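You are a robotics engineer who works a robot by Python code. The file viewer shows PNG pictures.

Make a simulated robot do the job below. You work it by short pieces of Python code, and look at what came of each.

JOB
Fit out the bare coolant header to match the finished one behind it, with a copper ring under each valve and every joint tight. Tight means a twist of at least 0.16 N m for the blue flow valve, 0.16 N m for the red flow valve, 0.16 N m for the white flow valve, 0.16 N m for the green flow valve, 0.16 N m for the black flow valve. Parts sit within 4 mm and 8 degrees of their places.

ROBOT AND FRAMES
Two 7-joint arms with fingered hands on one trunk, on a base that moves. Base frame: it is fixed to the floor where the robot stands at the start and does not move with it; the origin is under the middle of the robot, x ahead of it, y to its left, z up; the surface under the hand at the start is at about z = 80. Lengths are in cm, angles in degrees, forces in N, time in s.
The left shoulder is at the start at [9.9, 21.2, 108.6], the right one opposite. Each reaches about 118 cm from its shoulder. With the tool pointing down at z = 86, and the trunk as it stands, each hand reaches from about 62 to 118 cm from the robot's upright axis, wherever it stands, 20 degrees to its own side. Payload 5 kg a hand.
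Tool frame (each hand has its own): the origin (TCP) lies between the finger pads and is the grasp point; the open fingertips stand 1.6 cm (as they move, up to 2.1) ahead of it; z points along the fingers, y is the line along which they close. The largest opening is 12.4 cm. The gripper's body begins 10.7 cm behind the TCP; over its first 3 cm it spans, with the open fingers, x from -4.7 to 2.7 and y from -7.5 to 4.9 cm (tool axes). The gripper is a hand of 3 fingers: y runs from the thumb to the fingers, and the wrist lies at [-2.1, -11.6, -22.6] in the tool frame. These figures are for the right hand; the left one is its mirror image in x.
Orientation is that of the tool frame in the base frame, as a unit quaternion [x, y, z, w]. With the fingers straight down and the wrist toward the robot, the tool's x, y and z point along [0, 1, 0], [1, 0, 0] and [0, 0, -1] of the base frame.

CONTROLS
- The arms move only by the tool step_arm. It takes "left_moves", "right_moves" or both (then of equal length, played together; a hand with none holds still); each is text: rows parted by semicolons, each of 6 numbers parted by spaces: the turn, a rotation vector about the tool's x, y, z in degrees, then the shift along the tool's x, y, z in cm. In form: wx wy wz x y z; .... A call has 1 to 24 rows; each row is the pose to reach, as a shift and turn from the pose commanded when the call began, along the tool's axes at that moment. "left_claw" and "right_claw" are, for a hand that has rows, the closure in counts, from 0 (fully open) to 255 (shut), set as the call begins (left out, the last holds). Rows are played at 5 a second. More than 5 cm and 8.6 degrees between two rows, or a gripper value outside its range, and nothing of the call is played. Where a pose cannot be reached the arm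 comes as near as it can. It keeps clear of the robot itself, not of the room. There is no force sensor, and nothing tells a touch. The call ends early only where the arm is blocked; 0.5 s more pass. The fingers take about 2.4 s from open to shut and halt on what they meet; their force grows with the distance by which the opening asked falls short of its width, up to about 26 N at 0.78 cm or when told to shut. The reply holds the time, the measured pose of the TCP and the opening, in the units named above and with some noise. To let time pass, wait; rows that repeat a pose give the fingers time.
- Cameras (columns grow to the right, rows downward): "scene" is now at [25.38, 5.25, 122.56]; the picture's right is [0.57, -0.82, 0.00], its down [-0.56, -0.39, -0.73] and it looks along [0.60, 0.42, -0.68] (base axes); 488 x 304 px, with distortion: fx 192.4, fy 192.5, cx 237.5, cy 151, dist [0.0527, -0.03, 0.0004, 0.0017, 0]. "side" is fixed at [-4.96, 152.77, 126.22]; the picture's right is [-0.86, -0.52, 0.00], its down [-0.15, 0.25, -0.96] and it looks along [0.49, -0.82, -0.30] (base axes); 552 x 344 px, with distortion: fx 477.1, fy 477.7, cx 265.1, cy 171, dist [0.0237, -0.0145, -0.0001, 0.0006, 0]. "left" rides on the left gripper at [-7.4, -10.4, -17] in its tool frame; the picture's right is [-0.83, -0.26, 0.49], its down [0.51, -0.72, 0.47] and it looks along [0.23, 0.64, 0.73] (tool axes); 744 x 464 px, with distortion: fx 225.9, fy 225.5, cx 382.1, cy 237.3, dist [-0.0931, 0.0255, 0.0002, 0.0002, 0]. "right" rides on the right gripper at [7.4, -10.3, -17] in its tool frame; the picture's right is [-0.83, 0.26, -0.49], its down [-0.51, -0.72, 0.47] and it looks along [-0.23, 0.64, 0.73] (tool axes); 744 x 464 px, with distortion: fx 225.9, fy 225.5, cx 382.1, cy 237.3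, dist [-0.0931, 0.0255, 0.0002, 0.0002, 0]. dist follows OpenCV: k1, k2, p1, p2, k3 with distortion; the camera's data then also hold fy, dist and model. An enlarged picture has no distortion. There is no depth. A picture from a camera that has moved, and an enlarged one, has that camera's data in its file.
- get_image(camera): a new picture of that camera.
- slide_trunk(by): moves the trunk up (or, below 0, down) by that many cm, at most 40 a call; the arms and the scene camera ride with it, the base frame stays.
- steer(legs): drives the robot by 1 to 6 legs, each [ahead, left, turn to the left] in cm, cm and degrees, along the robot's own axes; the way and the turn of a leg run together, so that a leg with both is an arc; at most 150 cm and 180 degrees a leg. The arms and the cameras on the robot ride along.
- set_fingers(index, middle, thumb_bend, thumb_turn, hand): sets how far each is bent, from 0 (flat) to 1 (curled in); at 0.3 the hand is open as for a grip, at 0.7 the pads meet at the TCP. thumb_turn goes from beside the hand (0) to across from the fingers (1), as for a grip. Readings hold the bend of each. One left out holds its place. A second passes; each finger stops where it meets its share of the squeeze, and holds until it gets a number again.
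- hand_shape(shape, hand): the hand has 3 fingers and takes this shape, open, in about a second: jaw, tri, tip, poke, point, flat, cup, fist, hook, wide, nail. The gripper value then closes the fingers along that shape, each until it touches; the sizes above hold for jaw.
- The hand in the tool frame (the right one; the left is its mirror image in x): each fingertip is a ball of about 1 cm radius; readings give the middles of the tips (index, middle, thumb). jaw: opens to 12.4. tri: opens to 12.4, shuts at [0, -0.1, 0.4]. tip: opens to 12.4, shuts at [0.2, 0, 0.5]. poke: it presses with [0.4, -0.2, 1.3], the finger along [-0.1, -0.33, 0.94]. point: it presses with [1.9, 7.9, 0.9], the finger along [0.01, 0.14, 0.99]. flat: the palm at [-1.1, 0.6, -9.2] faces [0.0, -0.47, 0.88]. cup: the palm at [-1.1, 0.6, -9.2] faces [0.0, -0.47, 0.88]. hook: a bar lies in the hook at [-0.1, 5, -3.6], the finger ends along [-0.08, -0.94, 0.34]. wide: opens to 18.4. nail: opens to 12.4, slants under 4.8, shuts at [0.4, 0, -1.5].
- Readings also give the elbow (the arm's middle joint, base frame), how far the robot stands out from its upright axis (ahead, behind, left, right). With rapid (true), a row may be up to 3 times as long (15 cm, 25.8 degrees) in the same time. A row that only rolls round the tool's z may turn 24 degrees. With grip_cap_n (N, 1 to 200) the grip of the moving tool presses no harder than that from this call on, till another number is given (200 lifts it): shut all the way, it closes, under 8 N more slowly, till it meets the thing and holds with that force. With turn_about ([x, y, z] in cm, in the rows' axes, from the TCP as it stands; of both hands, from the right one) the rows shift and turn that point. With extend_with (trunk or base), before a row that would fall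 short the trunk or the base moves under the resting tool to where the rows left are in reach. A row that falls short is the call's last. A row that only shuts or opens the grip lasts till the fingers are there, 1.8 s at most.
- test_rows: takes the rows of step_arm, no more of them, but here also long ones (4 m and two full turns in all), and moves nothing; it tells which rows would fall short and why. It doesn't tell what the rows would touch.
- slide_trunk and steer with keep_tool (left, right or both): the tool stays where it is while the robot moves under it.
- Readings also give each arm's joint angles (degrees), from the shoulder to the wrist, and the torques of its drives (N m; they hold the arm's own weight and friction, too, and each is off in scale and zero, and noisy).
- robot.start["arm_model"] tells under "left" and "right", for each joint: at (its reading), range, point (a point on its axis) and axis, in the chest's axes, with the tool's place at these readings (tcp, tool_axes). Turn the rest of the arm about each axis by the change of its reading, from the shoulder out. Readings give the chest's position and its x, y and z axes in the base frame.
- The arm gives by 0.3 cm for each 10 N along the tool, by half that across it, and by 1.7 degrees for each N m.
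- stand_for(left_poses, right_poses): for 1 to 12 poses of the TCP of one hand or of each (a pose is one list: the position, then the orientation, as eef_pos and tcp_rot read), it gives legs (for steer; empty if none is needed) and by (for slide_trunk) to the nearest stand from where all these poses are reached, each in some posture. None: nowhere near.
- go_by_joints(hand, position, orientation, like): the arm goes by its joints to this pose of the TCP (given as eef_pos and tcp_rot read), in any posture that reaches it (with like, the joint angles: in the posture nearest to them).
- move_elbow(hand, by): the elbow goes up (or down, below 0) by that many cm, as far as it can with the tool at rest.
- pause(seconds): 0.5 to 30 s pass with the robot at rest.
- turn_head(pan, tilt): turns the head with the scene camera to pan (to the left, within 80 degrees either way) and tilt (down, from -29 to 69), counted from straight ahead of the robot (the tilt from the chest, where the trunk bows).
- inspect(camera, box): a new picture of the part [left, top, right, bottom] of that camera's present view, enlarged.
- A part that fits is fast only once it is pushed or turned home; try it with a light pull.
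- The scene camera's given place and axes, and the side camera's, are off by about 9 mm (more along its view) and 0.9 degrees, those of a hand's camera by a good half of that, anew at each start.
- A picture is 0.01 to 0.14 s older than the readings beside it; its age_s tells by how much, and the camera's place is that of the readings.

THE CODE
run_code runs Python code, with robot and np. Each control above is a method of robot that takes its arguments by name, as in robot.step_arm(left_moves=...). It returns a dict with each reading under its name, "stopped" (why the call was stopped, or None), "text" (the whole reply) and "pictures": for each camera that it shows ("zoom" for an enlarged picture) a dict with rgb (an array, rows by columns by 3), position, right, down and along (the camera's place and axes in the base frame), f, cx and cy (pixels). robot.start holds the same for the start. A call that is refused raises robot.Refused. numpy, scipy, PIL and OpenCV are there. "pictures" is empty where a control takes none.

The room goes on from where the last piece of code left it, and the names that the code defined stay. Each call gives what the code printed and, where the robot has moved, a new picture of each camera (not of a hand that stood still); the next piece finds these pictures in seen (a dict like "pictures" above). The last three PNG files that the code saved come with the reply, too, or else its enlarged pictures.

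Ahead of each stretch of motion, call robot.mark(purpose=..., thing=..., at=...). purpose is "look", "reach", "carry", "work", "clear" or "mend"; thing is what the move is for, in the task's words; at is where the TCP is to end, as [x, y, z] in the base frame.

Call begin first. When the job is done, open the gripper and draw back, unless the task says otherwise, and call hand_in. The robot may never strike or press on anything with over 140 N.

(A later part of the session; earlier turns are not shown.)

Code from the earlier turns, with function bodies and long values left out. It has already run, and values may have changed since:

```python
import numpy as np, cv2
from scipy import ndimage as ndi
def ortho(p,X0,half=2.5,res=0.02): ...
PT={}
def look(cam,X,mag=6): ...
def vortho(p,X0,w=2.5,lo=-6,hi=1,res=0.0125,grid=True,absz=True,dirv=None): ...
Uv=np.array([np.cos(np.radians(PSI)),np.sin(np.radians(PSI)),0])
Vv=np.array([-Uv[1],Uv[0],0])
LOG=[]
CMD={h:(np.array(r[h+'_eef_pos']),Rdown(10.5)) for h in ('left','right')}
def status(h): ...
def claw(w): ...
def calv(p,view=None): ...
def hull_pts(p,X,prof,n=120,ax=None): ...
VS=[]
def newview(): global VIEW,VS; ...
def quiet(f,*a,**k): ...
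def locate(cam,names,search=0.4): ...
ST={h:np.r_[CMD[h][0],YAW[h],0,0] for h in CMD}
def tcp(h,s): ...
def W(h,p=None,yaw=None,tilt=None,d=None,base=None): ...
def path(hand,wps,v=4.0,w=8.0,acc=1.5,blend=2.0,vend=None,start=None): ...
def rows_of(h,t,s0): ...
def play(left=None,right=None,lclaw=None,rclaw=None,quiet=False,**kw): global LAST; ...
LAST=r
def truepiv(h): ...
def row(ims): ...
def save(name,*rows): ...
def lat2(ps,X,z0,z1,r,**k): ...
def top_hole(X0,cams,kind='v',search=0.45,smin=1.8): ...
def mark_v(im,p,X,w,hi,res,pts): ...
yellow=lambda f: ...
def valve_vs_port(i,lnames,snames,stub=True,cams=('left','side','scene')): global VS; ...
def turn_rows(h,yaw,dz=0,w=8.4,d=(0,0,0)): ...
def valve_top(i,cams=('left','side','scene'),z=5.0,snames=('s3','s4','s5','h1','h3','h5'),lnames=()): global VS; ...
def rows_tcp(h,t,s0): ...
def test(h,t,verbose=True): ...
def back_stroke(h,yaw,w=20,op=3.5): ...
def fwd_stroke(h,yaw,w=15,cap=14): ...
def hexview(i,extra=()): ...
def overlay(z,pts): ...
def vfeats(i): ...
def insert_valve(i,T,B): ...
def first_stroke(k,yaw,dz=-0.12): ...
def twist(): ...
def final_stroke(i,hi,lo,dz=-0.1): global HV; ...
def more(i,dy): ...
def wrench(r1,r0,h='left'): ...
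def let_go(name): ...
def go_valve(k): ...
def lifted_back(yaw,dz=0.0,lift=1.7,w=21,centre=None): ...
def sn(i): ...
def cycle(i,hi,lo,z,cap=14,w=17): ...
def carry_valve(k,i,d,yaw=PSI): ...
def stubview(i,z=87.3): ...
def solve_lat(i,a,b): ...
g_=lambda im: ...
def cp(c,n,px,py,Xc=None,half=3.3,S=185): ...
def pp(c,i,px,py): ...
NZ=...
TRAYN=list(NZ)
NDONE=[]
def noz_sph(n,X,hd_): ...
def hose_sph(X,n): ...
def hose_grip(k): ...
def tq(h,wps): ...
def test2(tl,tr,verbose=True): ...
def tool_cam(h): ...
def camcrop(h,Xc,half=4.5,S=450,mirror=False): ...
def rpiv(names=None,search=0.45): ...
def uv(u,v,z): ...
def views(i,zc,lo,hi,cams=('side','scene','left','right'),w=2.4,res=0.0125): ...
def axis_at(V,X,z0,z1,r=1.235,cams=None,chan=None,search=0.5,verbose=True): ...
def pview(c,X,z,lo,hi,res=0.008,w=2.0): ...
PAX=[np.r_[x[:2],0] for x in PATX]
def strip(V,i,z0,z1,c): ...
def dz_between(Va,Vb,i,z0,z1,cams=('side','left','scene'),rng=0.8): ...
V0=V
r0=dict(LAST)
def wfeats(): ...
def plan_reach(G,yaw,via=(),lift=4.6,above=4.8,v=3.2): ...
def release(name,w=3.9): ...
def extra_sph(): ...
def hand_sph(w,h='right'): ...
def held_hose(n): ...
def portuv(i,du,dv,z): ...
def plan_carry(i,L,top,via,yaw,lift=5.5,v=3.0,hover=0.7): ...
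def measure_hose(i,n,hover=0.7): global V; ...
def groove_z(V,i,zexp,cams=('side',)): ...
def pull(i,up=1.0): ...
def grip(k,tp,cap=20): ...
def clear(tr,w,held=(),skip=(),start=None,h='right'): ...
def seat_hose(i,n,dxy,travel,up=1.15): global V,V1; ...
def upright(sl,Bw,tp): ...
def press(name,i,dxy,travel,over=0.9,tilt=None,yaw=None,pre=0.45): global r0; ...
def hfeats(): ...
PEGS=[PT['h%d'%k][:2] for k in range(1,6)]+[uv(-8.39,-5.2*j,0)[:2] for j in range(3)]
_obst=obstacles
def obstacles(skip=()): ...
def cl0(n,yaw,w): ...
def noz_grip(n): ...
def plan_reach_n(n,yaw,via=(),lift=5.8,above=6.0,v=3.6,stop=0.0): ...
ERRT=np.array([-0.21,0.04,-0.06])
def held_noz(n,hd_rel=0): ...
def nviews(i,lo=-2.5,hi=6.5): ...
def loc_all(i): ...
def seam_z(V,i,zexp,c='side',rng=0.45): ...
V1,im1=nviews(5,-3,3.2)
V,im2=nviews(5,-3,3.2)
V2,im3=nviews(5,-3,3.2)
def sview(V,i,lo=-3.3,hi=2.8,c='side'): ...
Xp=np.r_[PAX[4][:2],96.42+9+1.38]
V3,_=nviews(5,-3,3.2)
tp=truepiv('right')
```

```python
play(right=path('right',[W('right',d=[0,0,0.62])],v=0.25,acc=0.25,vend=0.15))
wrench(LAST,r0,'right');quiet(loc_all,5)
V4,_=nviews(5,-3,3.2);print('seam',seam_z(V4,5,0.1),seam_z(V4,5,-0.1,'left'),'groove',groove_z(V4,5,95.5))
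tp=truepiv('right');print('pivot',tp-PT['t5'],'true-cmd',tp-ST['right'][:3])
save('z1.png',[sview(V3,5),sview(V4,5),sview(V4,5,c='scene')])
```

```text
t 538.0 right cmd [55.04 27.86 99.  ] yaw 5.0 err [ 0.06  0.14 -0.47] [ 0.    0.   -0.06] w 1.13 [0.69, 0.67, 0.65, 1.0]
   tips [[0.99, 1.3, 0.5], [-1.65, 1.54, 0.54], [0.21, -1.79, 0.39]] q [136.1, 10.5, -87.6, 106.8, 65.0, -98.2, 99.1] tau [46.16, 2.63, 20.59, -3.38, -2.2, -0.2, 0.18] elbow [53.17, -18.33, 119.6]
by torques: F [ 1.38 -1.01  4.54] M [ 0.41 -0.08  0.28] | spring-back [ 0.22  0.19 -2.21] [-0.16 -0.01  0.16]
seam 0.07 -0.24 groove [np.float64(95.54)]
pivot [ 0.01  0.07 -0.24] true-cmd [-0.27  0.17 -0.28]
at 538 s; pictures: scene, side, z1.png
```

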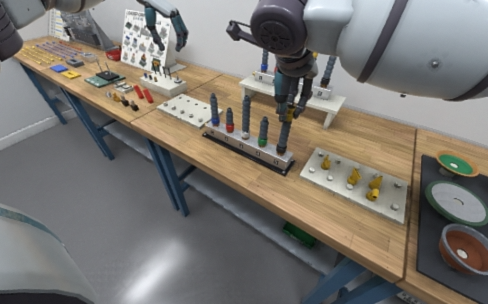

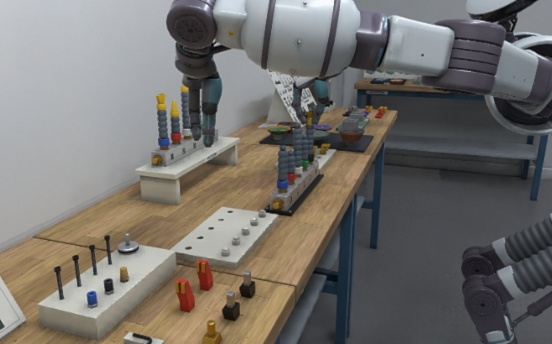

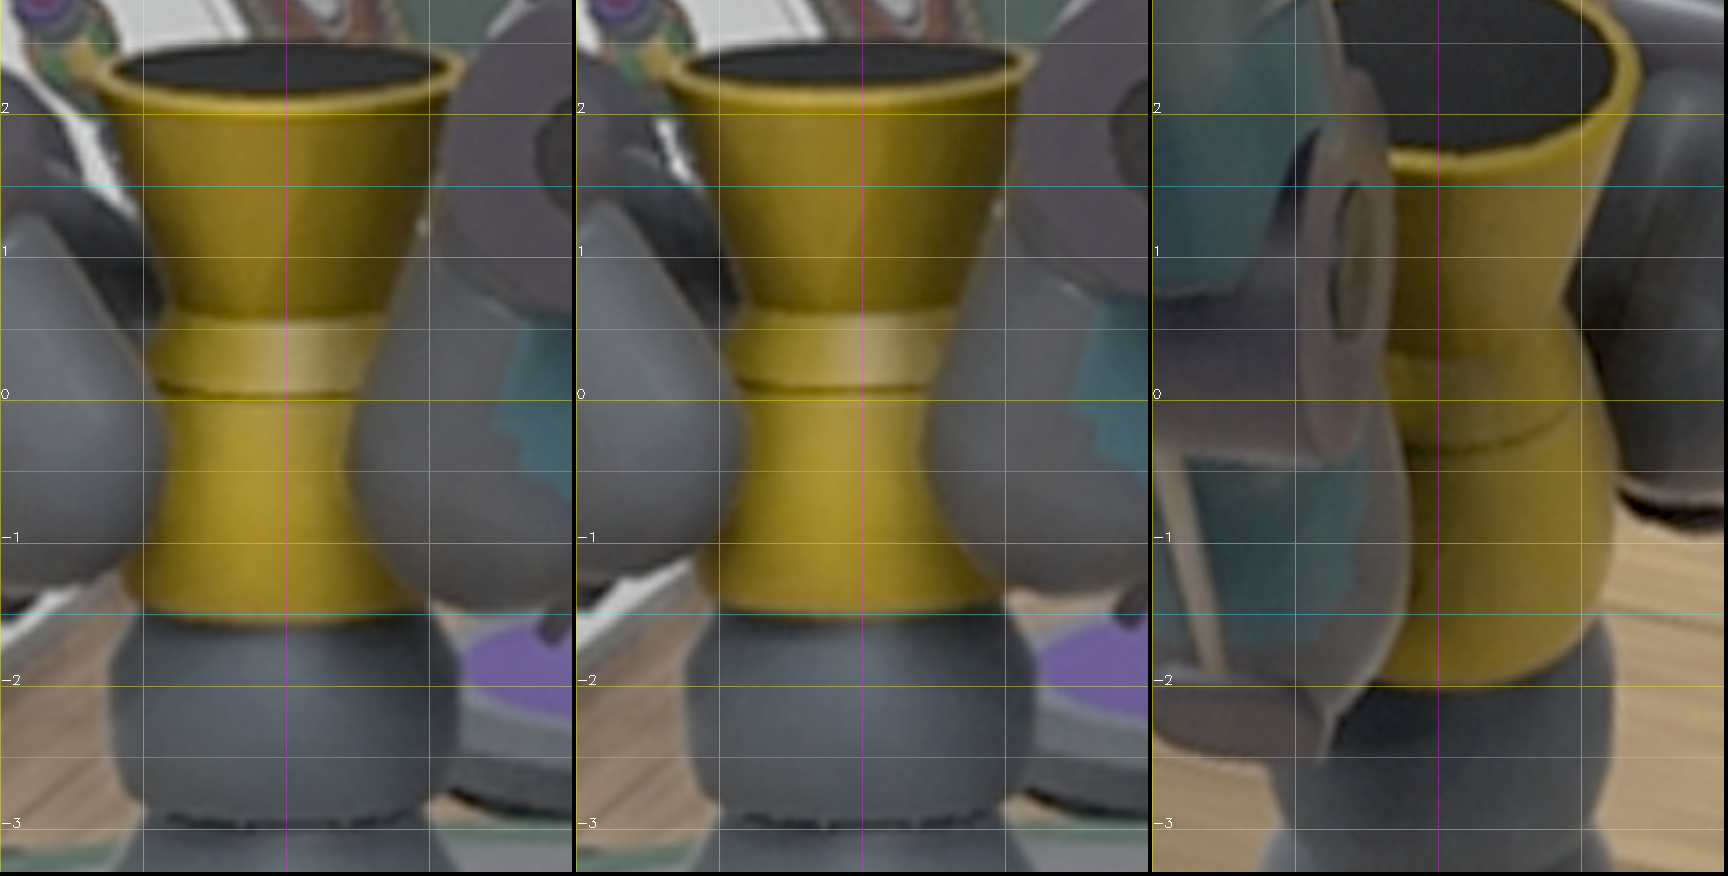

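```python
def shift2(Va,Vb,X,z0,z1,c,half=0.6,rng=0.45):
    f=lambda V,e:vortho(V[c],np.r_[X[:2],0],half+e,z0-e,z1+e,0.005,grid=False).astype(np.float32).mean(-1)
    a=f(Va,0);b=f(Vb,rng);hp=lambda f:(ndi.gaussian_filter(f,6)-ndi.gaussian_filter(f,60)).astype(np.float32)
    M=cv2.matchTemplate(hp(b),hp(b*0+f(Va,rng))[int(rng/0.005):-int(rng/0.005),int(rng/0.005):-int(rng/0.005)],cv2.TM_CCOEFF_NORMED);j=np.unravel_index(M.argmax(),M.shape)
    return (round(j[1]*0.005-rng,3),round(rng-j[0]*0.005,3),round(float(M.max()),2))
t=PT['t5']
for nm,Vb in (('pull1',V),('push20',V2),('push4',V3),('pull2',V4)):
    print(nm,'hose',shift2(V1,Vb,t,t[2]-4.8,t[2]-2.2,'side',1.3),shift2(V1,Vb,t,t[2]-4.6,t[2]-2.8,'scene',1.4),'| nozzle rim',shift2(V1,Vb,t,t[2]+1.7,t[2]+2.45,'side',0.9),'seam',shift2(V1,Vb,t,t[2]-0.3,t[2]+0.8,'side',0.35))
for h,s,r,tt in LOG[-9:]:
    print(tt,s[:3].round(2),np.round(r['joint torques'],1),r['joint angles'])
```

```text
pull1 hose (np.float64(-0.01), np.float64(0.005), 0.99) (np.float64(0.01), np.float64(0.0), 0.91) | nozzle rim (np.float64(-0.04), np.float64(0.235), 0.94) seam (np.float64(-0.02), np.float64(0.25), 0.99)
push20 hose (np.float64(-0.01), np.float64(0.01), 0.99) (np.float64(0.03), np.float64(0.01), 0.94) | nozzle rim (np.float64(-0.01), np.float64(0.01), 0.99) seam (np.float64(-0.02), np.float64(0.015), 0.99)
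push4 hose (np.float64(-0.025), np.float64(0.01), 0.99) (np.float64(0.015), np.float64(0.04), 0.95) | nozzle rim (np.float64(-0.045), np.float64(0.005), 0.99) seam (np.float64(-0.055), np.float64(0.01), 0.99)
pull2 hose (np.float64(-0.025), np.float64(0.01), 0.99) (np.float64(0.015), np.float64(0.035), 0.94) | nozzle rim (np.float64(-0.045), np.float64(0.05), 0.93) seam (np.float64(-0.04), np.float64(0.06), 0.98)
523.2 [62.45 -2.2  83.02] [37.4 -1.6 17.2  1.4 -1.1  0.2  0.1] [124.5, 49.9, -95.1, 126.6, 49.0, -80.2, 84.0]
524.8 [62.51 -2.16 82.55] [37.1 -1.  17.4  1.5 -1.   0.1  0.1] [124.1, 49.8, -95.2, 126.3, 48.5, -80.0, 84.0]
526.5 [62.51 -2.16 82.55] [38.3 -1.2 17.2  0.8 -1.3 -0.1  0. ] [124.1, 49.8, -95.2, 126.4, 48.6, -80.0, 84.0]
530.8 [ 54.96  27.55 100.55] [43.5  1.4 18.  -2.6 -1.2 -0.3  0.2] [138.8, 10.6, -86.4, 106.2, 67.6, -98.7, 98.3]
532.7 [55.02 27.53 97.48] [34.8 -0.7 10.9 -0.6  0.8 -0.2 -0. ] [137.0, 10.6, -87.5, 107.0, 65.4, -98.2, 99.4]
534.3 [55.02 27.53 98.73] [44.3  0.5 16.3 -2.2 -0.5 -1.2 -0.1] [136.2, 10.6, -87.2, 106.8, 65.1, -98.2, 99.0]
535.7 [55.02 27.5  97.03] [32.7  0.2  8.4 -1.   0.9 -0.7 -0.2] [136.0, 10.7, -87.9, 107.0, 64.5, -97.8, 99.5]
536.8 [55.02 27.5  97.93] [41.2  0.7 16.2 -2.1 -0.9 -0.2  0.1] [136.1, 10.5, -87.7, 106.9, 64.8, -98.1, 99.3]
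538.0 [55.02 27.5  98.55] [46.2  2.6 20.6 -3.4 -2.2 -0.2  0.2] [136.1, 10.5, -87.6, 106.8, 65.0, -98.2, 99.1]
at 538 s; pictures: none, as the robot has not moved
```

```python
for k in range(2):
    quiet(loc_all,5);Vn,_=views(5,90,-3,4)
    print(dz_between(V0,Vn,5,89.0,92.4),shift2(V0,Vn,PT['w5'],89.6,92.4,'side',1.0),shift2(V0,Vn,PT['w5'],86.6,87.7,'side',0.6),groove_z(Vn,5,91.0),groove_z(V0,5,91.0))
for i in (1,2,3,4):
    Vi,_=views(i,90,-3,4);print(i,groove_z(Vi,i,91.0))
```

```text
[('side', np.float64(0.13), 0.77), ('left', np.float64(0.13), 0.25), ('scene', np.float64(0.05), 0.83)] (np.float64(0.065), np.float64(0.125), 0.81) (np.float64(0.2), np.float64(0.02), 0.91) [np.float64(90.99)] [np.float64(90.87)]
[('side', np.float64(0.13), 0.77), ('left', np.float64(0.13), 0.25), ('scene', np.float64(0.05), 0.83)] (np.float64(0.065), np.float64(0.125), 0.8) (np.float64(0.195), np.float64(0.02), 0.91) [np.float64(90.99)] [np.float64(90.87)]
1 [np.float64(90.91)]
2 [np.float64(90.94)]
3 [np.float64(90.96)]
4 [np.float64(90.98)]
at 538 s; pictures: 3292_zoom.png, 3293_zoom.png, 3294_zoom.png
```

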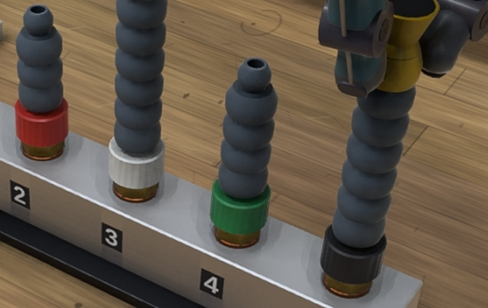

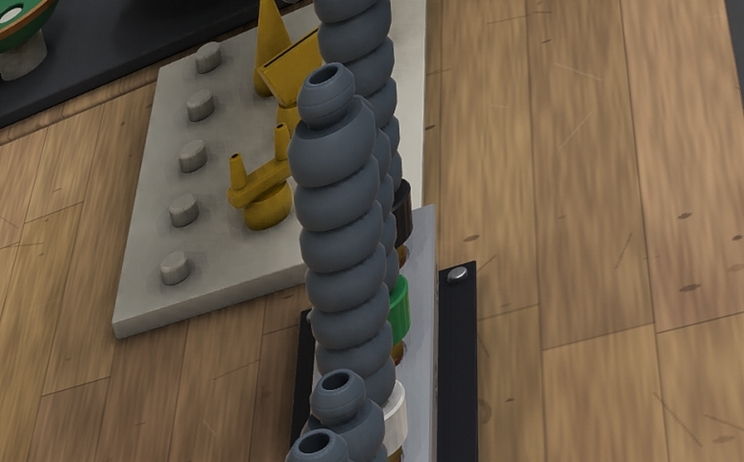

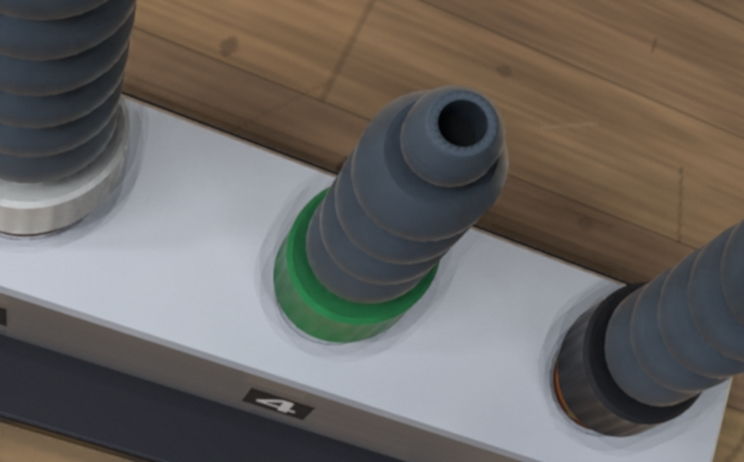

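```python
NDONE.append(5);VF=dict(V1)
release('flared nozzle',3.7)
tr=plan_reach_n('cone',65,via=[],lift=5.4,above=7.0,stop=0.3,v=3.2)
print(len(tr),test('right',tr));c=clear(tr,3.7);clear([W('right',d=[0,0,-0.3],base=tr[-1])],3.7,start=tr[-1])
```

```text
19 True
clear: [((0.32, 1, 'hand'), 'N5'), ((0.7, 18, 'hand'), 'cone'), ((0.78, 18, 'hand'), 'peg3'), ((0.87, 18, 'hand'), 'flat'), ((0.92, 18, 'hand'), 'elbow'), ((1.06, 0, 'hand'), 'H5'), ((1.6, 18, 'hand'), 'peg2')]
clear: [((0.62, 0, 'hand'), 'cone'), ((0.65, 0, 'hand'), 'peg3'), ((0.8, 0, 'hand'), 'flat'), ((0.85, 0, 'hand'), 'elbow'), ((1.36, 0, 'hand'), 'peg2')]
at 540 s; pictures: scene, right, side
```

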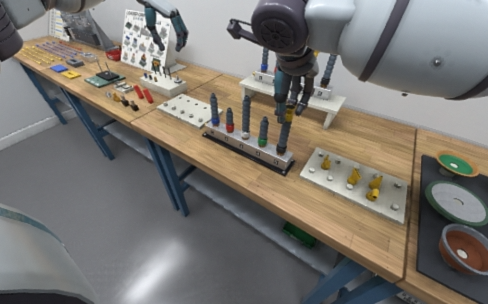

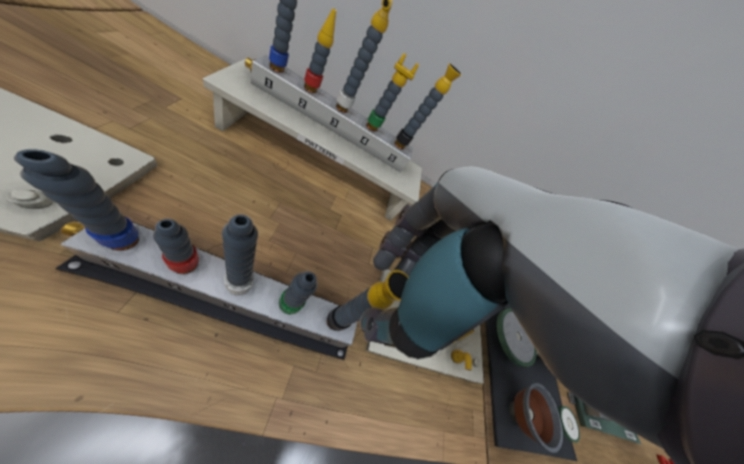

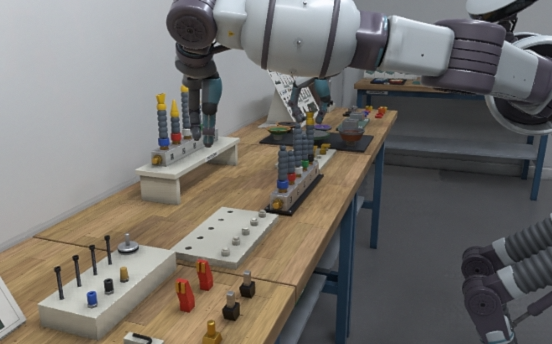

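```python
quiet(loc_all,5);V5,_=nviews(5,-3,3.2)
for nm,Vb in (('pull2',V4),('free',V5)):
    print(nm,'hose',shift2(VF,Vb,t,t[2]-4.8,t[2]-2.2,'side',1.3),'| nozzle rim',shift2(VF,Vb,t,t[2]+1.7,t[2]+2.45,'side',0.9),'seam',shift2(VF,Vb,t,t[2]-0.3,t[2]+0.8,'side',0.35))
print(seam_z(V5,5,0.1));status('right')
save('z1.png',[sview(V3,5),sview(V5,5),pview('left',Xp,Xp[2],-3.3,2.8,0.007)])
```

```text
pull2 hose (np.float64(-0.025), np.float64(0.01), 0.99) | nozzle rim (np.float64(-0.045), np.float64(0.05), 0.93) seam (np.float64(-0.04), np.float64(0.06), 0.98)
free hose (np.float64(0.0), np.float64(0.005), 0.99) | nozzle rim (np.float64(0.0), np.float64(0.055), 0.94) seam (np.float64(0.015), np.float64(0.06), 0.97)
0.07
t 539.6 right cmd [55.04 27.86 99.  ] yaw 5.0 err [ 0.14  0.04 -0.24] [ 0.16  0.01 -0.06] w 3.73 [0.58, 0.58, 0.58, 1.0]
   tips [[0.81, 2.78, 0.51], [-1.62, 2.8, 0.52], [0.09, -2.89, 0.32]] q [136.2, 10.6, -87.4, 106.7, 65.1, -98.2, 98.9] tau [43.08, -0.13, 18.02, -2.04, -1.12, -0.25, 0.1] elbow [53.31, -18.69, 119.34]
at 540 s; pictures: z1.png
```

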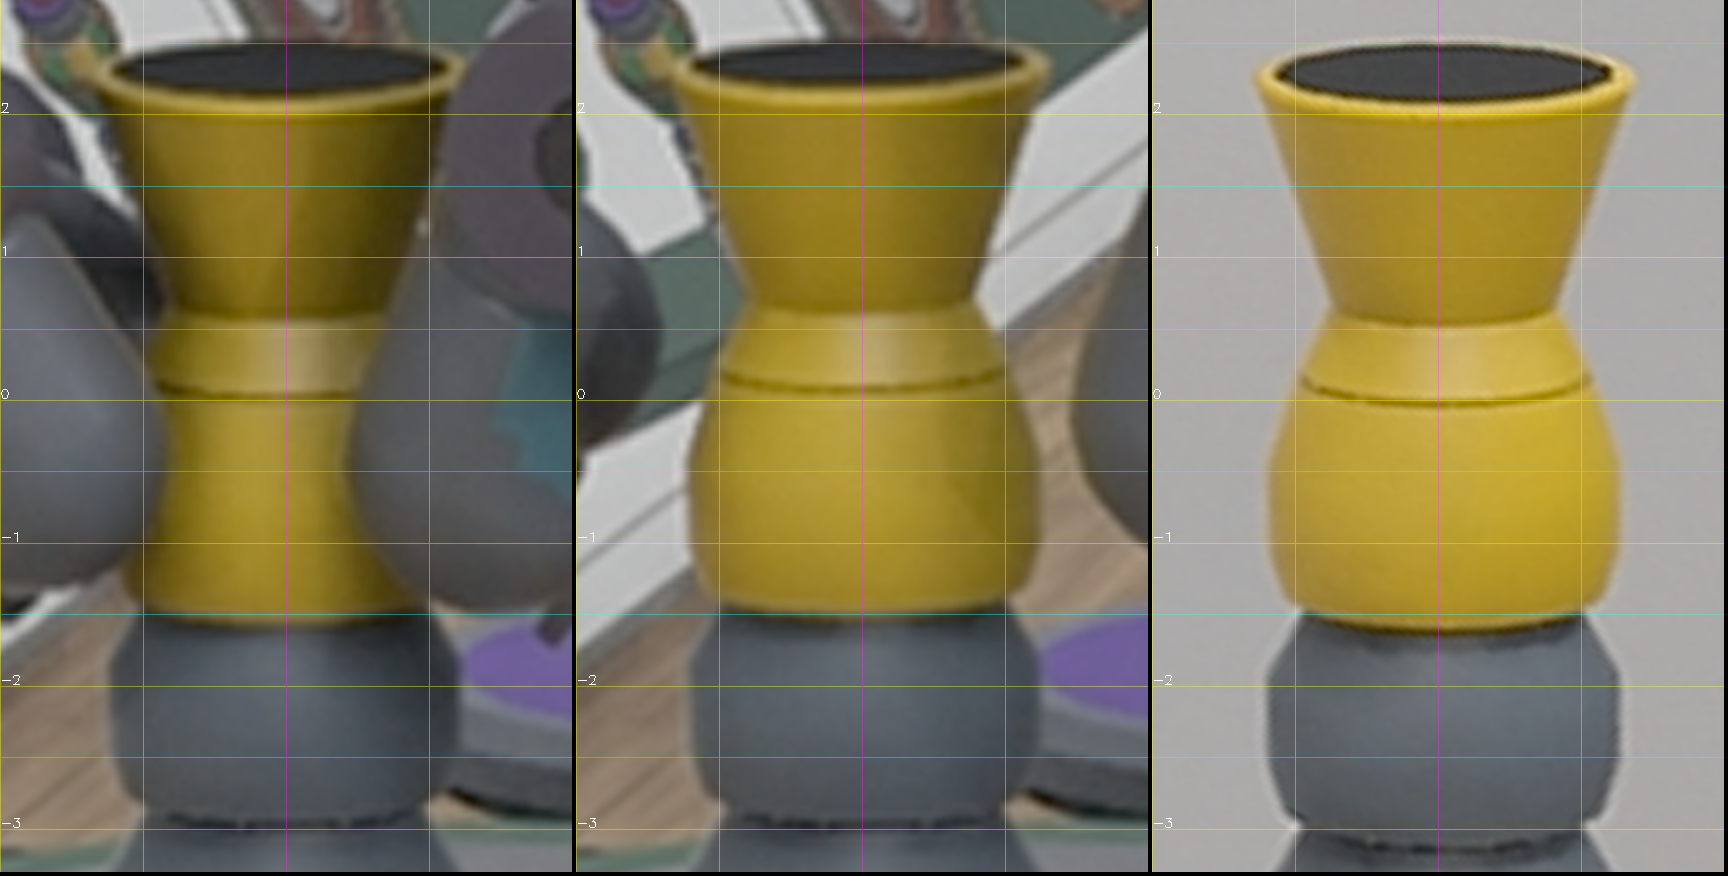

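```python
robot.mark(purpose='reach',thing='cone nozzle',at=list(tcp('right',tr[-1])[0]-[0,0,0.3]))
play(right=tr)
tp=rpiv(hfeats());print('to grip',tp-noz_grip('cone'))
quiet(locate,'scene',['t1','t2','t3','t4','c2','c3'])
save('z1.png',[g_(look('right',tp,4)['rgb']),g_(look('scene',tp,6)['rgb'])],VS)
```

```text
t 543.8 right cmd [65.29  3.9  83.37] yaw 65.0 err [-0.    0.13 -0.14] [-0.02 -0.11 -0.18] w 3.74 [0.58, 0.58, 0.58, 1.0]
   tips [[0.81, 2.78, 0.51], [-1.62, 2.8, 0.52], [0.09, -2.89, 0.32]] q [118.5, 48.7, -87.4, 111.2, 78.8, -52.7, 10.2] tau [40.93, -0.44, 18.93, 2.53, 0.07, 1.08, 0.15] elbow [45.93, -48.74, 106.5]
true-cmd [-0.21  0.13 -0.12] true-reading [-0.21 -0.01  0.02]
to grip [-0.    0.09  0.24]
at 544 s; pictures: scene, right, side, z1.png
```

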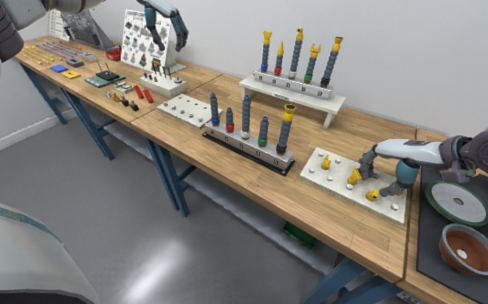

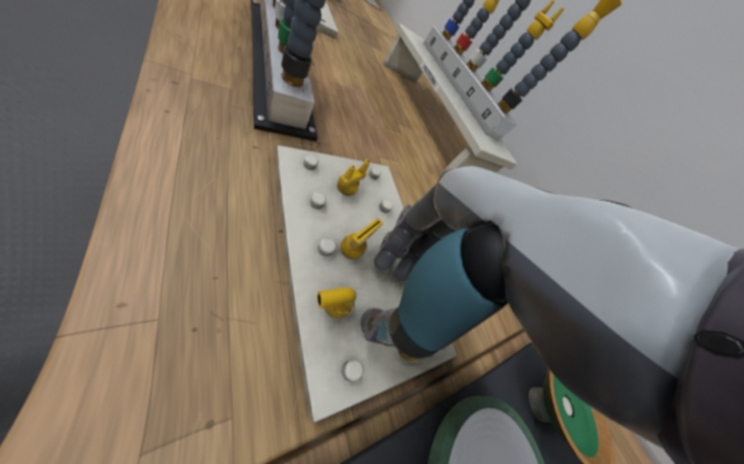

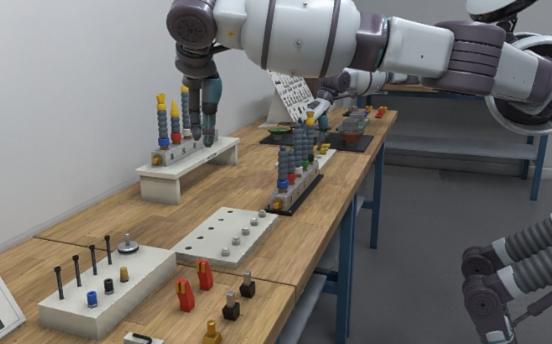

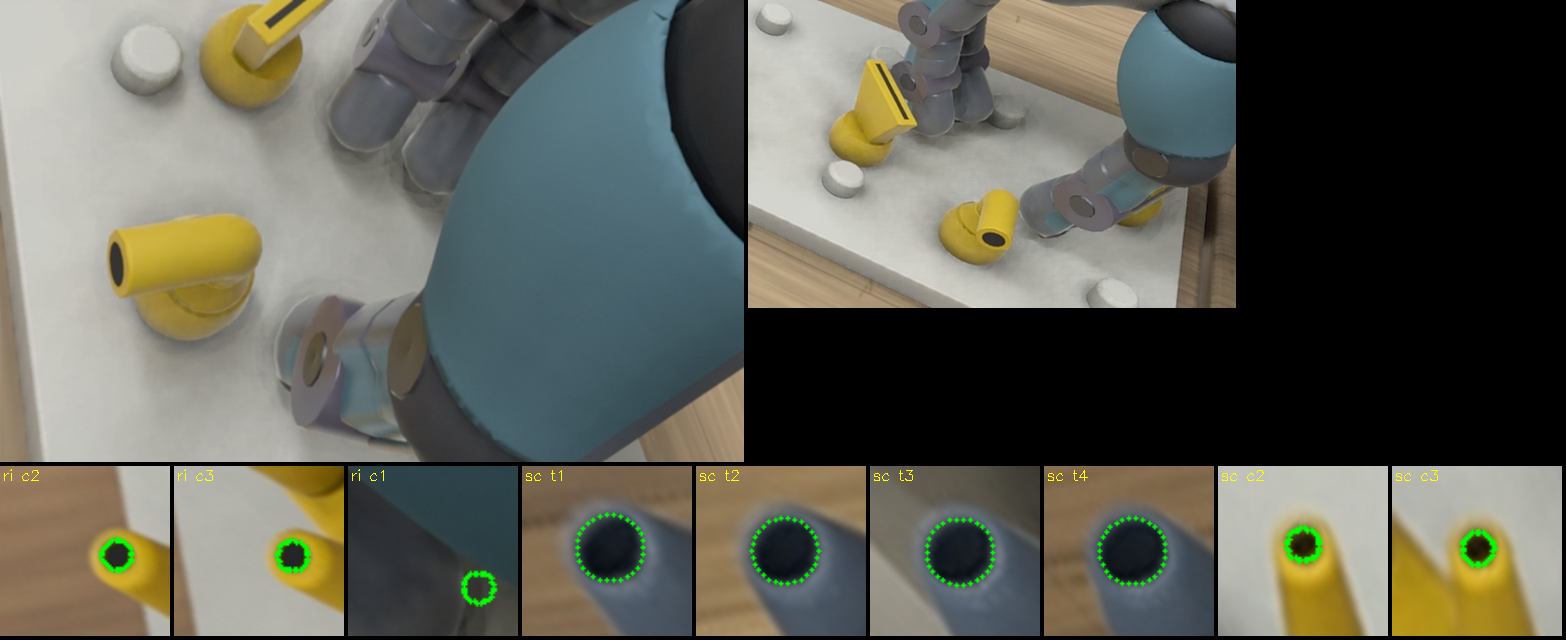

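```python
print(LAST['text'][:1500])
X=uv(-4.5,-19.5,83)
save('z1.png',[g_(look('scene',X,6)['rgb']),g_(look('side',X,6)['rgb'])],[g_(look('left',X,6)['rgb']),g_(look('right',X,4)['rgb'])])
for s in tr: print(np.round([(s[:3]-PT['h1'])@Uv,(s[:3]-PT['h1'])@Vv,s[2],s[3]],1))
```

```text
t: 543.8
left_eef_pos: [52.76, 79.72, 104.56]
left_tcp_rot: [0.923, 0.384, -0.001, 0.001]
left_grip_width: 4.07
left_shape: jaw
left_bend: [0.58, 0.58, 0.57, 1.0]
left_fingertips: [[-0.88, 2.9, 0.49], [1.58, 2.95, 0.5], [-0.01, -3.09, 0.35]]
left_joint angles: [-24.9, 112.1, 65.2, 52.1, 132.0, -87.4, -71.0]
left_joint torques: [31.03, 23.77, 18.18, -4.5, 1.67, -0.5, 0.09]
left_elbow: [9.59, 65.69, 119.64]
right_eef_pos: [65.29, 4.03, 83.23]
right_tcp_rot: [0.218, 0.976, 0.0, 0.001]
right_grip_width: 3.74
right_shape: jaw
right_bend: [0.58, 0.58, 0.58, 1.0]
right_fingertips: [[0.81, 2.78, 0.51], [-1.62, 2.8, 0.52], [0.09, -2.89, 0.32]]
right_joint angles: [118.5, 48.7, -87.4, 111.2, 78.8, -52.7, 10.2]
right_joint torques: [40.93, -0.44, 18.93, 2.53, 0.07, 1.08, 0.15]
right_elbow: [45.93, -48.74, 106.5]
right joints allow a turn about the tool's z of: [150.0, -180.0]
trunk travel left (down, up): [-29.0, 27.3]
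robot x, y, heading: [-6.63, -2.63, 10.2]
stands out: [80.4, 29.5, 88.4, 62.7]
chest position: [0.89, -1.25, 111.55]
chest axes: [[0.8028, 0.1488, -0.5773], [-0.1822, 0.9833, 0.0], [0.5676, 0.1052, 0.8165]]
head pan, tilt: [34.7, 42.9]
[-10.    9.6  99.1   5. ]
[-10.    9.6 100.4   5. ]
[ -9.9   9.5 102.5   5.2]
[ -9.4   7.2 102.6  10.8]
[ -8.8   4.5 101.1  17.1]
[-8.1  1.8 99.6 23.5]
[-7.5 -0.9 98.1 29.8]
[-6.9 -3.5 96.7 36.2]
[-6.2 -6.2 95.2 42.6]
[-5.6 -8.9 93.7 48.9]
[ -5.  -11.5  92.3  55. ]
[ -4.4 -13.7  91.   60.3]
[ -4.1 -15.3  89.4  64.1]
[ -4.  -15.7  87.6  65. ]
[ -4.  -15.7  85.9  65. ]
[ -4.  -15.7  84.7  65. ]
[ -4.  -15.7  83.7  65. ]
[ -4.  -15.7  83.2  65. ]
[ -4.  -15.7  82.9  65. ]
at 544 s; pictures: z1.png
```

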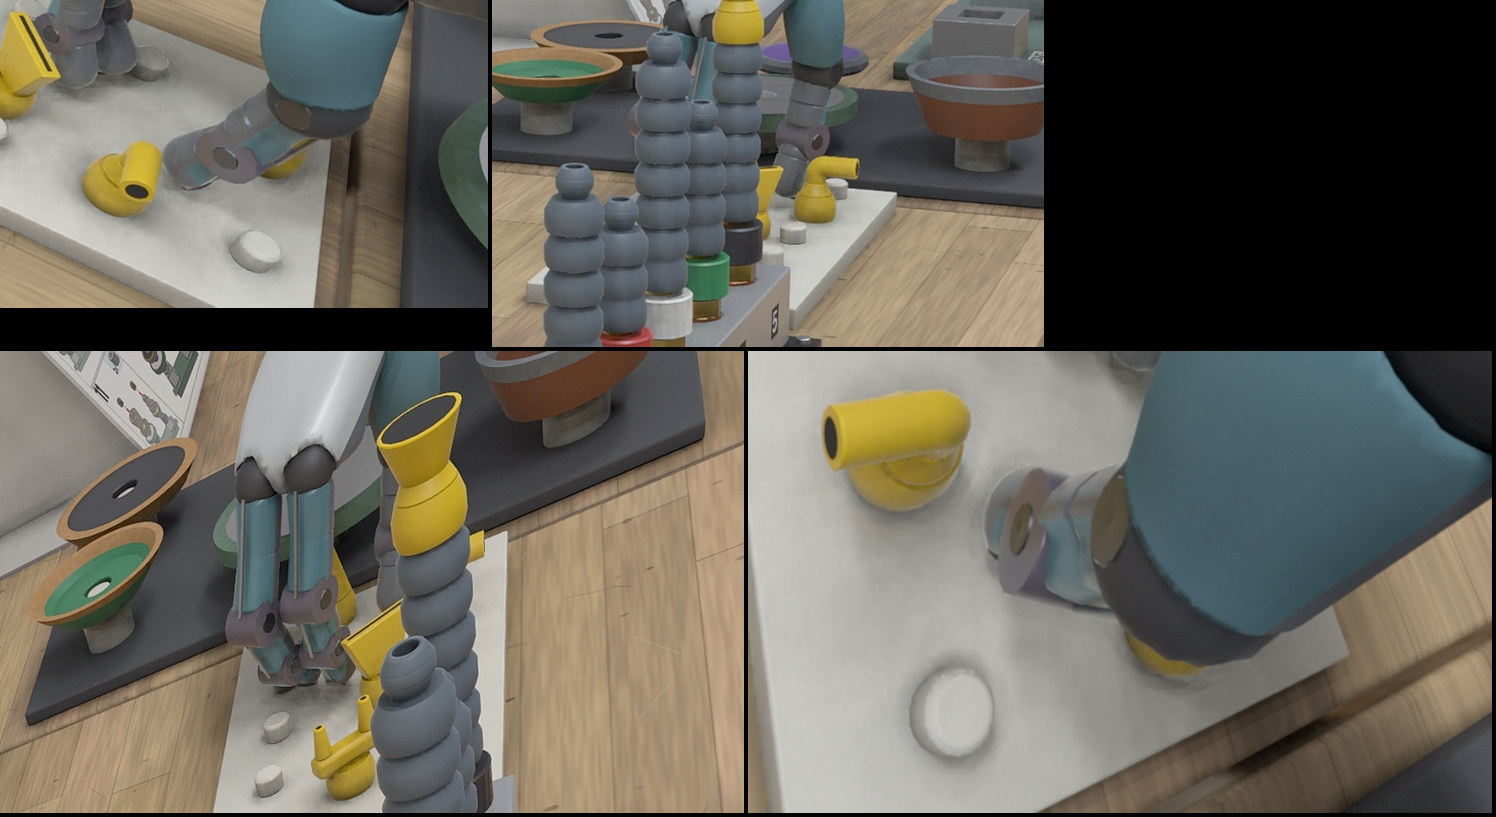

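```python
NPROF=[(1.1,0.0),(1.24,0.45),(1.24,1.05),(1.05,1.6),(0.29,4.77)]
def yel(im):
    f=im.astype(float);return (np.minimum(f[...,0],f[...,1])-f[...,2])/(f.sum(-1)/3+25)
newview();quiet(locate,'scene',['t1','t2','t3','t4','c2','c3']);quiet(locate,'left',['t1','t2','t3','t4','c2']);quiet(locate,'right',['c2','c3'])
X0=uv(-3.3,-20.5,81.25)
Z={c:calv(look(c,X0+[0,0,1.5],6)) for c in ('scene','left','right')}
def score(X):
    s=0
    for c,z in Z.items():
        Q,N=hull_pts(z,X,NPROF,n=160);y=YM[c]
        f=lambda P:ndi.map_coordinates(y,[P[:,1],P[:,0]],order=1)
        d=0.06*z['f']/np.linalg.norm(X-z['position'])
        s+=(np.clip(f(Q-d*N),0,0.5)-2*np.clip(f(Q+d*N)-0.2,0,0.3)*(np.linalg.norm(Q-Q.mean(0),axis=1)>0)-np.clip(f(Q+d*N),0,0.2)).sum()
    return s
YM={c:ndi.gaussian_filter(yel(z['rgb']),0.8) for c,z in Z.items()}
best=max(((score(X0+a*Uv+b*Vv),a,b) for a in np.arange(-1.5,1.51,0.1) for b in np.arange(-1.5,1.51,0.1)));print(best)
Xc=X0+best[1]*Uv+best[2]*Vv;print(Xc,(Xc-PT['h1'])@Uv,(Xc-PT['h1'])@Vv)
ims=[]
for c,z in Z.items():
    im=g_(z['rgb']).copy()
    for q in hull_pts(z,Xc,NPROF,n=80)[0]: cv2.circle(im,tuple(np.round(q).astype(int)),1,(255,0,0),-1)
    ims.append(im)
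save('z1.png',ims,[g_(vortho(calv(look(c,NZ[n]+[0,0,2])),NZ[n],2.3,-1.5,5,0.0167)) for n in ('twin','flat','elbow') for c in ('scene','right')])
```

```text
(np.float64(18.44758544459718), np.float64(0.800000000000002), np.float64(-0.09999999999999876))
[67.96 -0.83 81.25] -2.499999999999988 -20.599999999999998
at 544 s; pictures: z1.png
```

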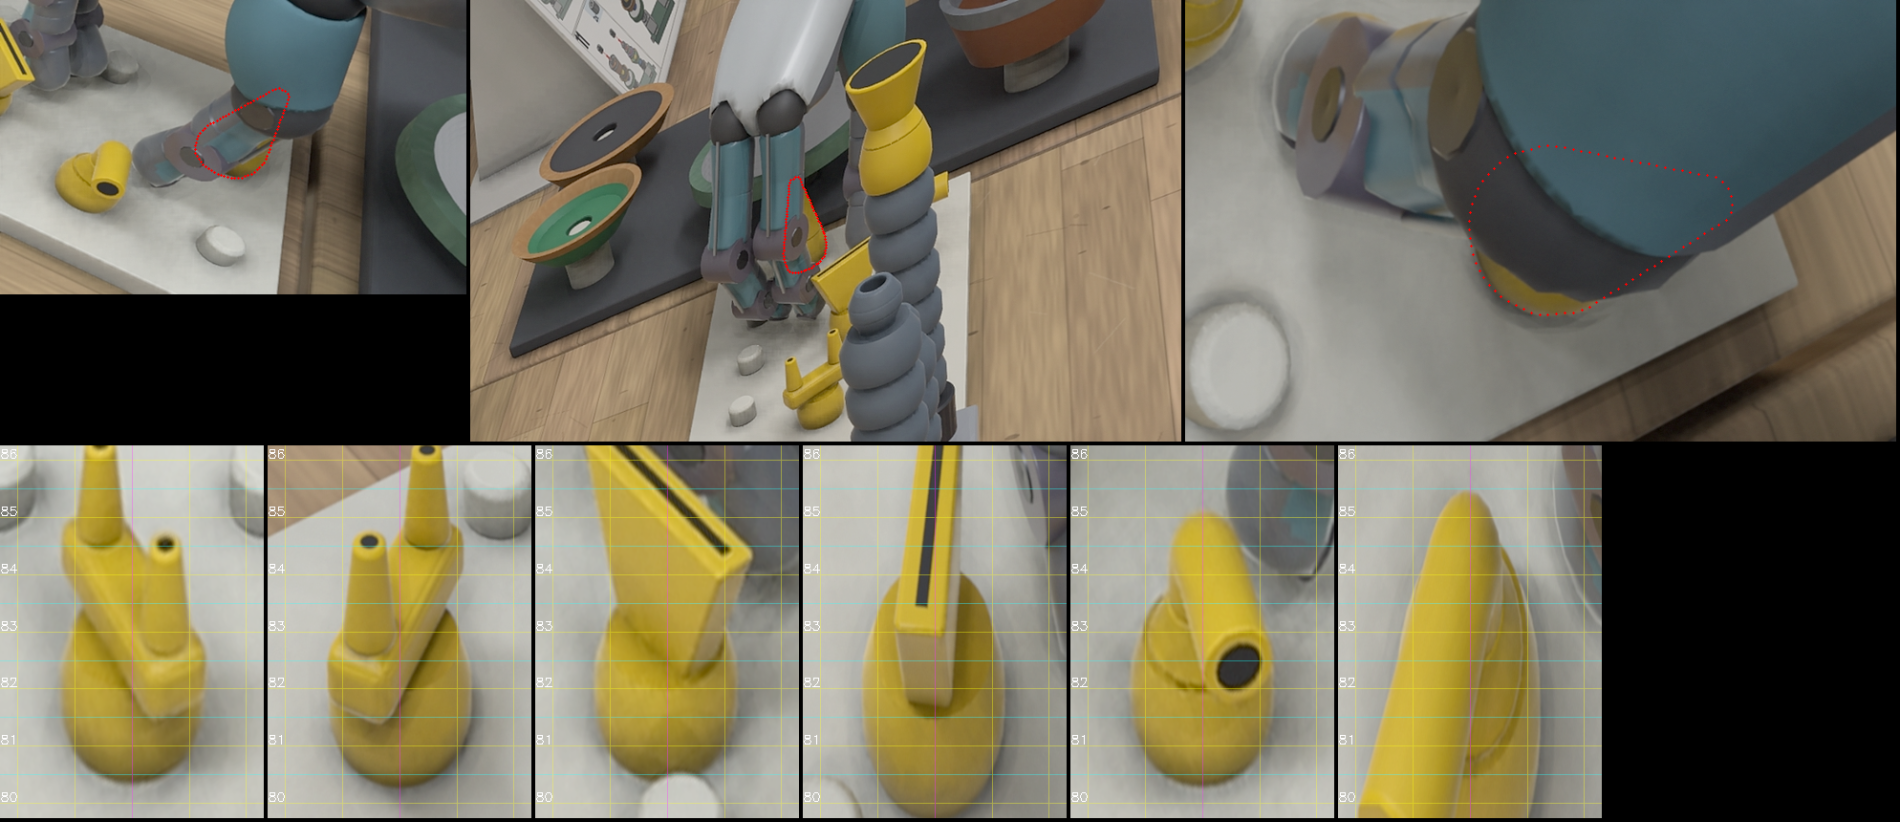

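```python
NZ['cone']=Xc.copy();PT['c1']=Xc+[0,0,4.77]
_o2=obstacles
def obstacles(skip=()):
    o=_obst(skip);pg=PEGS+[NZ[n][:2] for n in ('flare','elbow') if n not in TRAYN and n not in skip]
    for j,p in enumerate(pg): o['peg%d'%j]=[(np.r_[p+0.35*np.array([np.cos(a),np.sin(a)]),81.75],0.37) for a in np.arange(0,6.2,0.78)]
    return o
print([(y,min(cl0('cone',y,3.5),cl0('cone',y,1.5))) for y in range(60,141,5)])
# top views at several heights
def topv(p,X,half,res):
    im,n=ortho(p,X,half,res);im=g_(im)
    for u in range(-20,21,5):
        for v in range(-45,-9,5):
            q=uv(u,v,0);x=int(n-(q[1]-X[1])/res);y=int(n-(q[0]-X[0])/res);cv2.drawMarker(im,(x,y),(255,0,255),0,8);cv2.putText(im,'%d,%d'%(u,v),(x+3,y-3),0,0.33,(255,255,0),1)
    return im
save('z1.png',[topv(calv(look(c,uv(-2,-28,84),2)),uv(-2,-28,z),14,0.032) for c,z in (('scene',84.5),('right',84.5))])
```

```text
[(60, -0.45), (65, -0.33), (70, -0.19), (75, -0.04), (80, 0.12), (85, 0.28), (90, 0.44), (95, 0.56), (100, 0.63), (105, 0.76), (110, 0.94), (115, 1.12), (120, 1.13), (125, 1.0), (130, 0.87), (135, 0.74), (140, 0.6)]
at 544 s; pictures: z1.png
```

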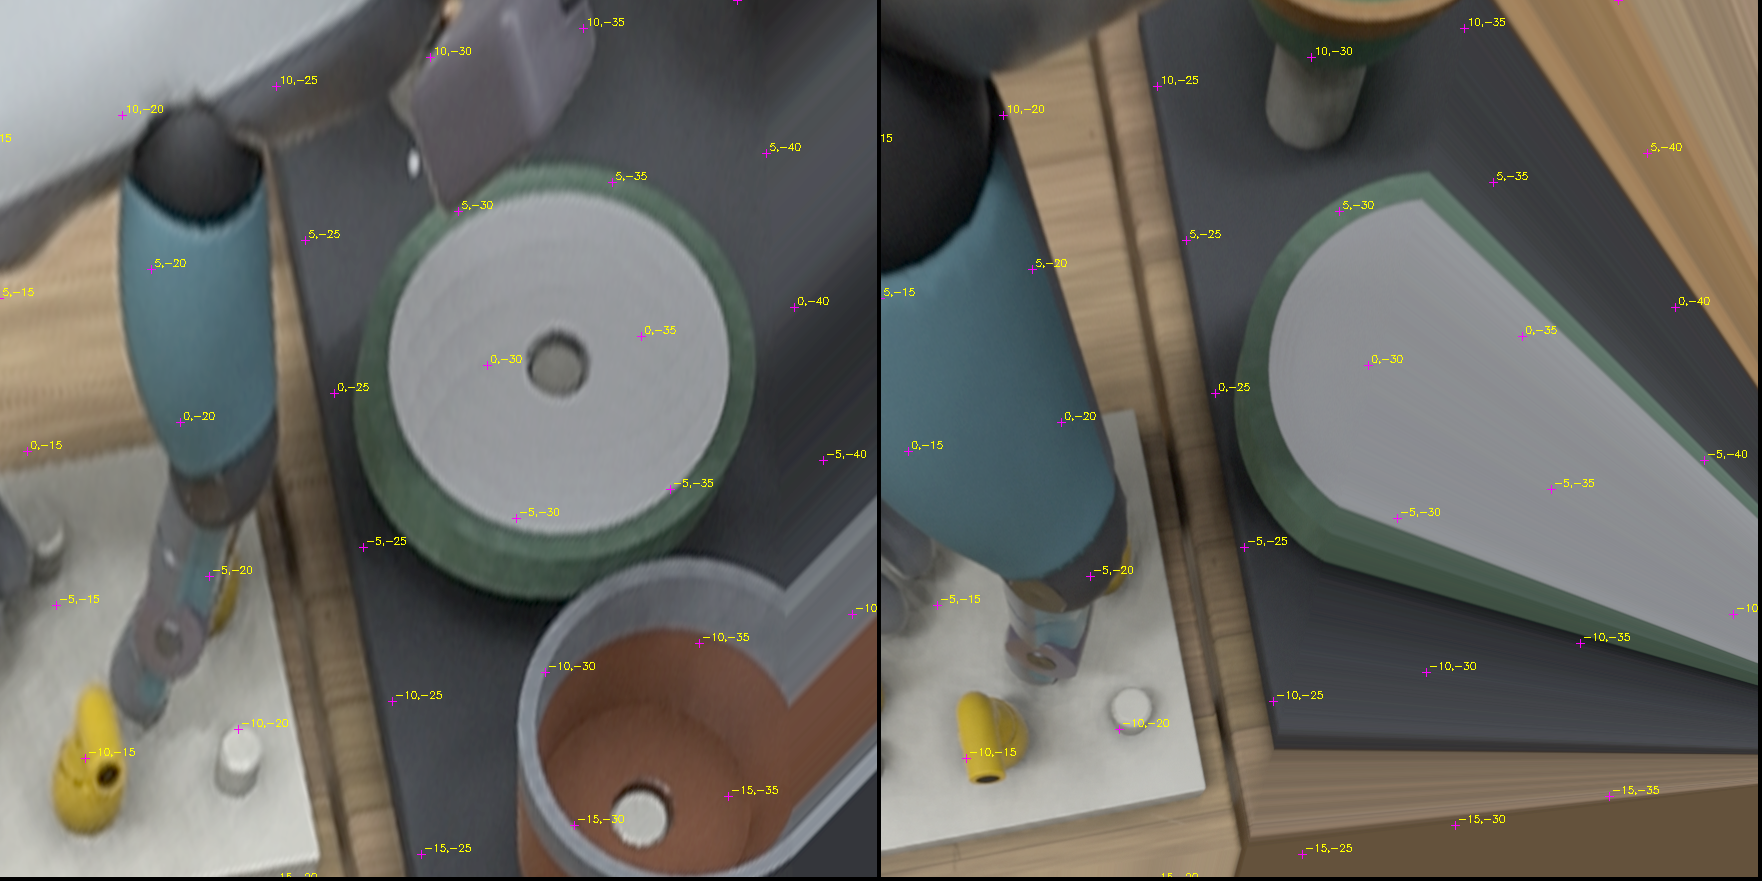

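```python
_o3=obstacles
def obstacles(skip=()):
    o=_o3(skip);o['wheel']=[(uv(-0.4+5.75*np.cos(a),-32.2+5.75*np.sin(a),z),0.55) for a in np.arange(0.3,2.9,0.08) for z in (83.2,84.05)]
    return o
print([(y,min(cl0('cone',y,3.5),cl0('cone',y,1.5))) for y in range(80,121,4)])
e=W('right',p=noz_grip('cone')-ERRT+[0,0,4.0],yaw=93)
tr=path('right',[W('right',d=[0,0,5.4]),W('right',d=[0,0,1.6],base=e),e],v=2.0,w=7,acc=0.7,blend=1.2,vend=0.5)
print(len(tr),test('right',tr+[W('right',d=[0,0,-4],base=e)]));c=clear(tr,3.7)
if c>0.5:
    robot.mark(purpose='mend',thing='cone nozzle',at=list(tcp('right',e)[0]-[0,0,4]))
    play(right=tr,rclaw=claw(3.4))
    newview();quiet(locate,'scene',['t1','t2','t3','t4','c2','c3']);quiet(locate,'left',['t1','t2','t3','t4','c2']);quiet(locate,'right',['c2','c3','t5'][:2])
    print(top_hole(PT['c1'],('scene','left','right'),'c'),PT['c1']);tp=truepiv('right');print(tp-noz_grip('cone'),tp-ST['right'][:3])
    save('z1.png',[g_(look('right',tp-[0,0,2],4)['rgb']),g_(look('scene',tp-[0,0,2],6)['rgb'])],VS)
```

```text
[(80, 0.12), (84, 0.24), (88, 0.37), (92, 0.51), (96, 0.57), (100, 0.63), (104, 0.57), (108, 0.49), (112, 0.46), (116, 0.44), (120, 0.46)]
11 True
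clear: [((0.84, 0, 'hand'), 'peg3'), ((0.9, 0, 'hand'), 'flat'), ((0.95, 0, 'hand'), 'elbow'), ((1.55, 10, 'hand'), 'cone'), ((1.7, 0, 'hand'), 'peg2')]
t 546.3 right cmd [67.81 -0.84 87.07] yaw 93.0 err [-0.06  0.04 -0.23] [ 0.12 -0.11 -0.14] w 3.34 [0.59, 0.59, 0.59, 1.0]
   tips [[0.9, 2.73, 0.53], [-1.52, 2.74, 0.5], [-0.09, -2.81, 0.38]] q [117.2, 49.1, -80.1, 99.9, 106.4, -63.5, -36.4] tau [42.69, 0.76, 19.01, 2.3, 0.89, 0.77, 0.14] elbow [45.71, -48.72, 106.12]
(array([68.02, -0.9 , 85.97]), [0.03, 0.03]) [67.96 -0.83 86.02]
[-0.12 -0.    4.05] [-0.33  0.04 -0.01]
at 546 s; pictures: scene, right, side, z1.png
```

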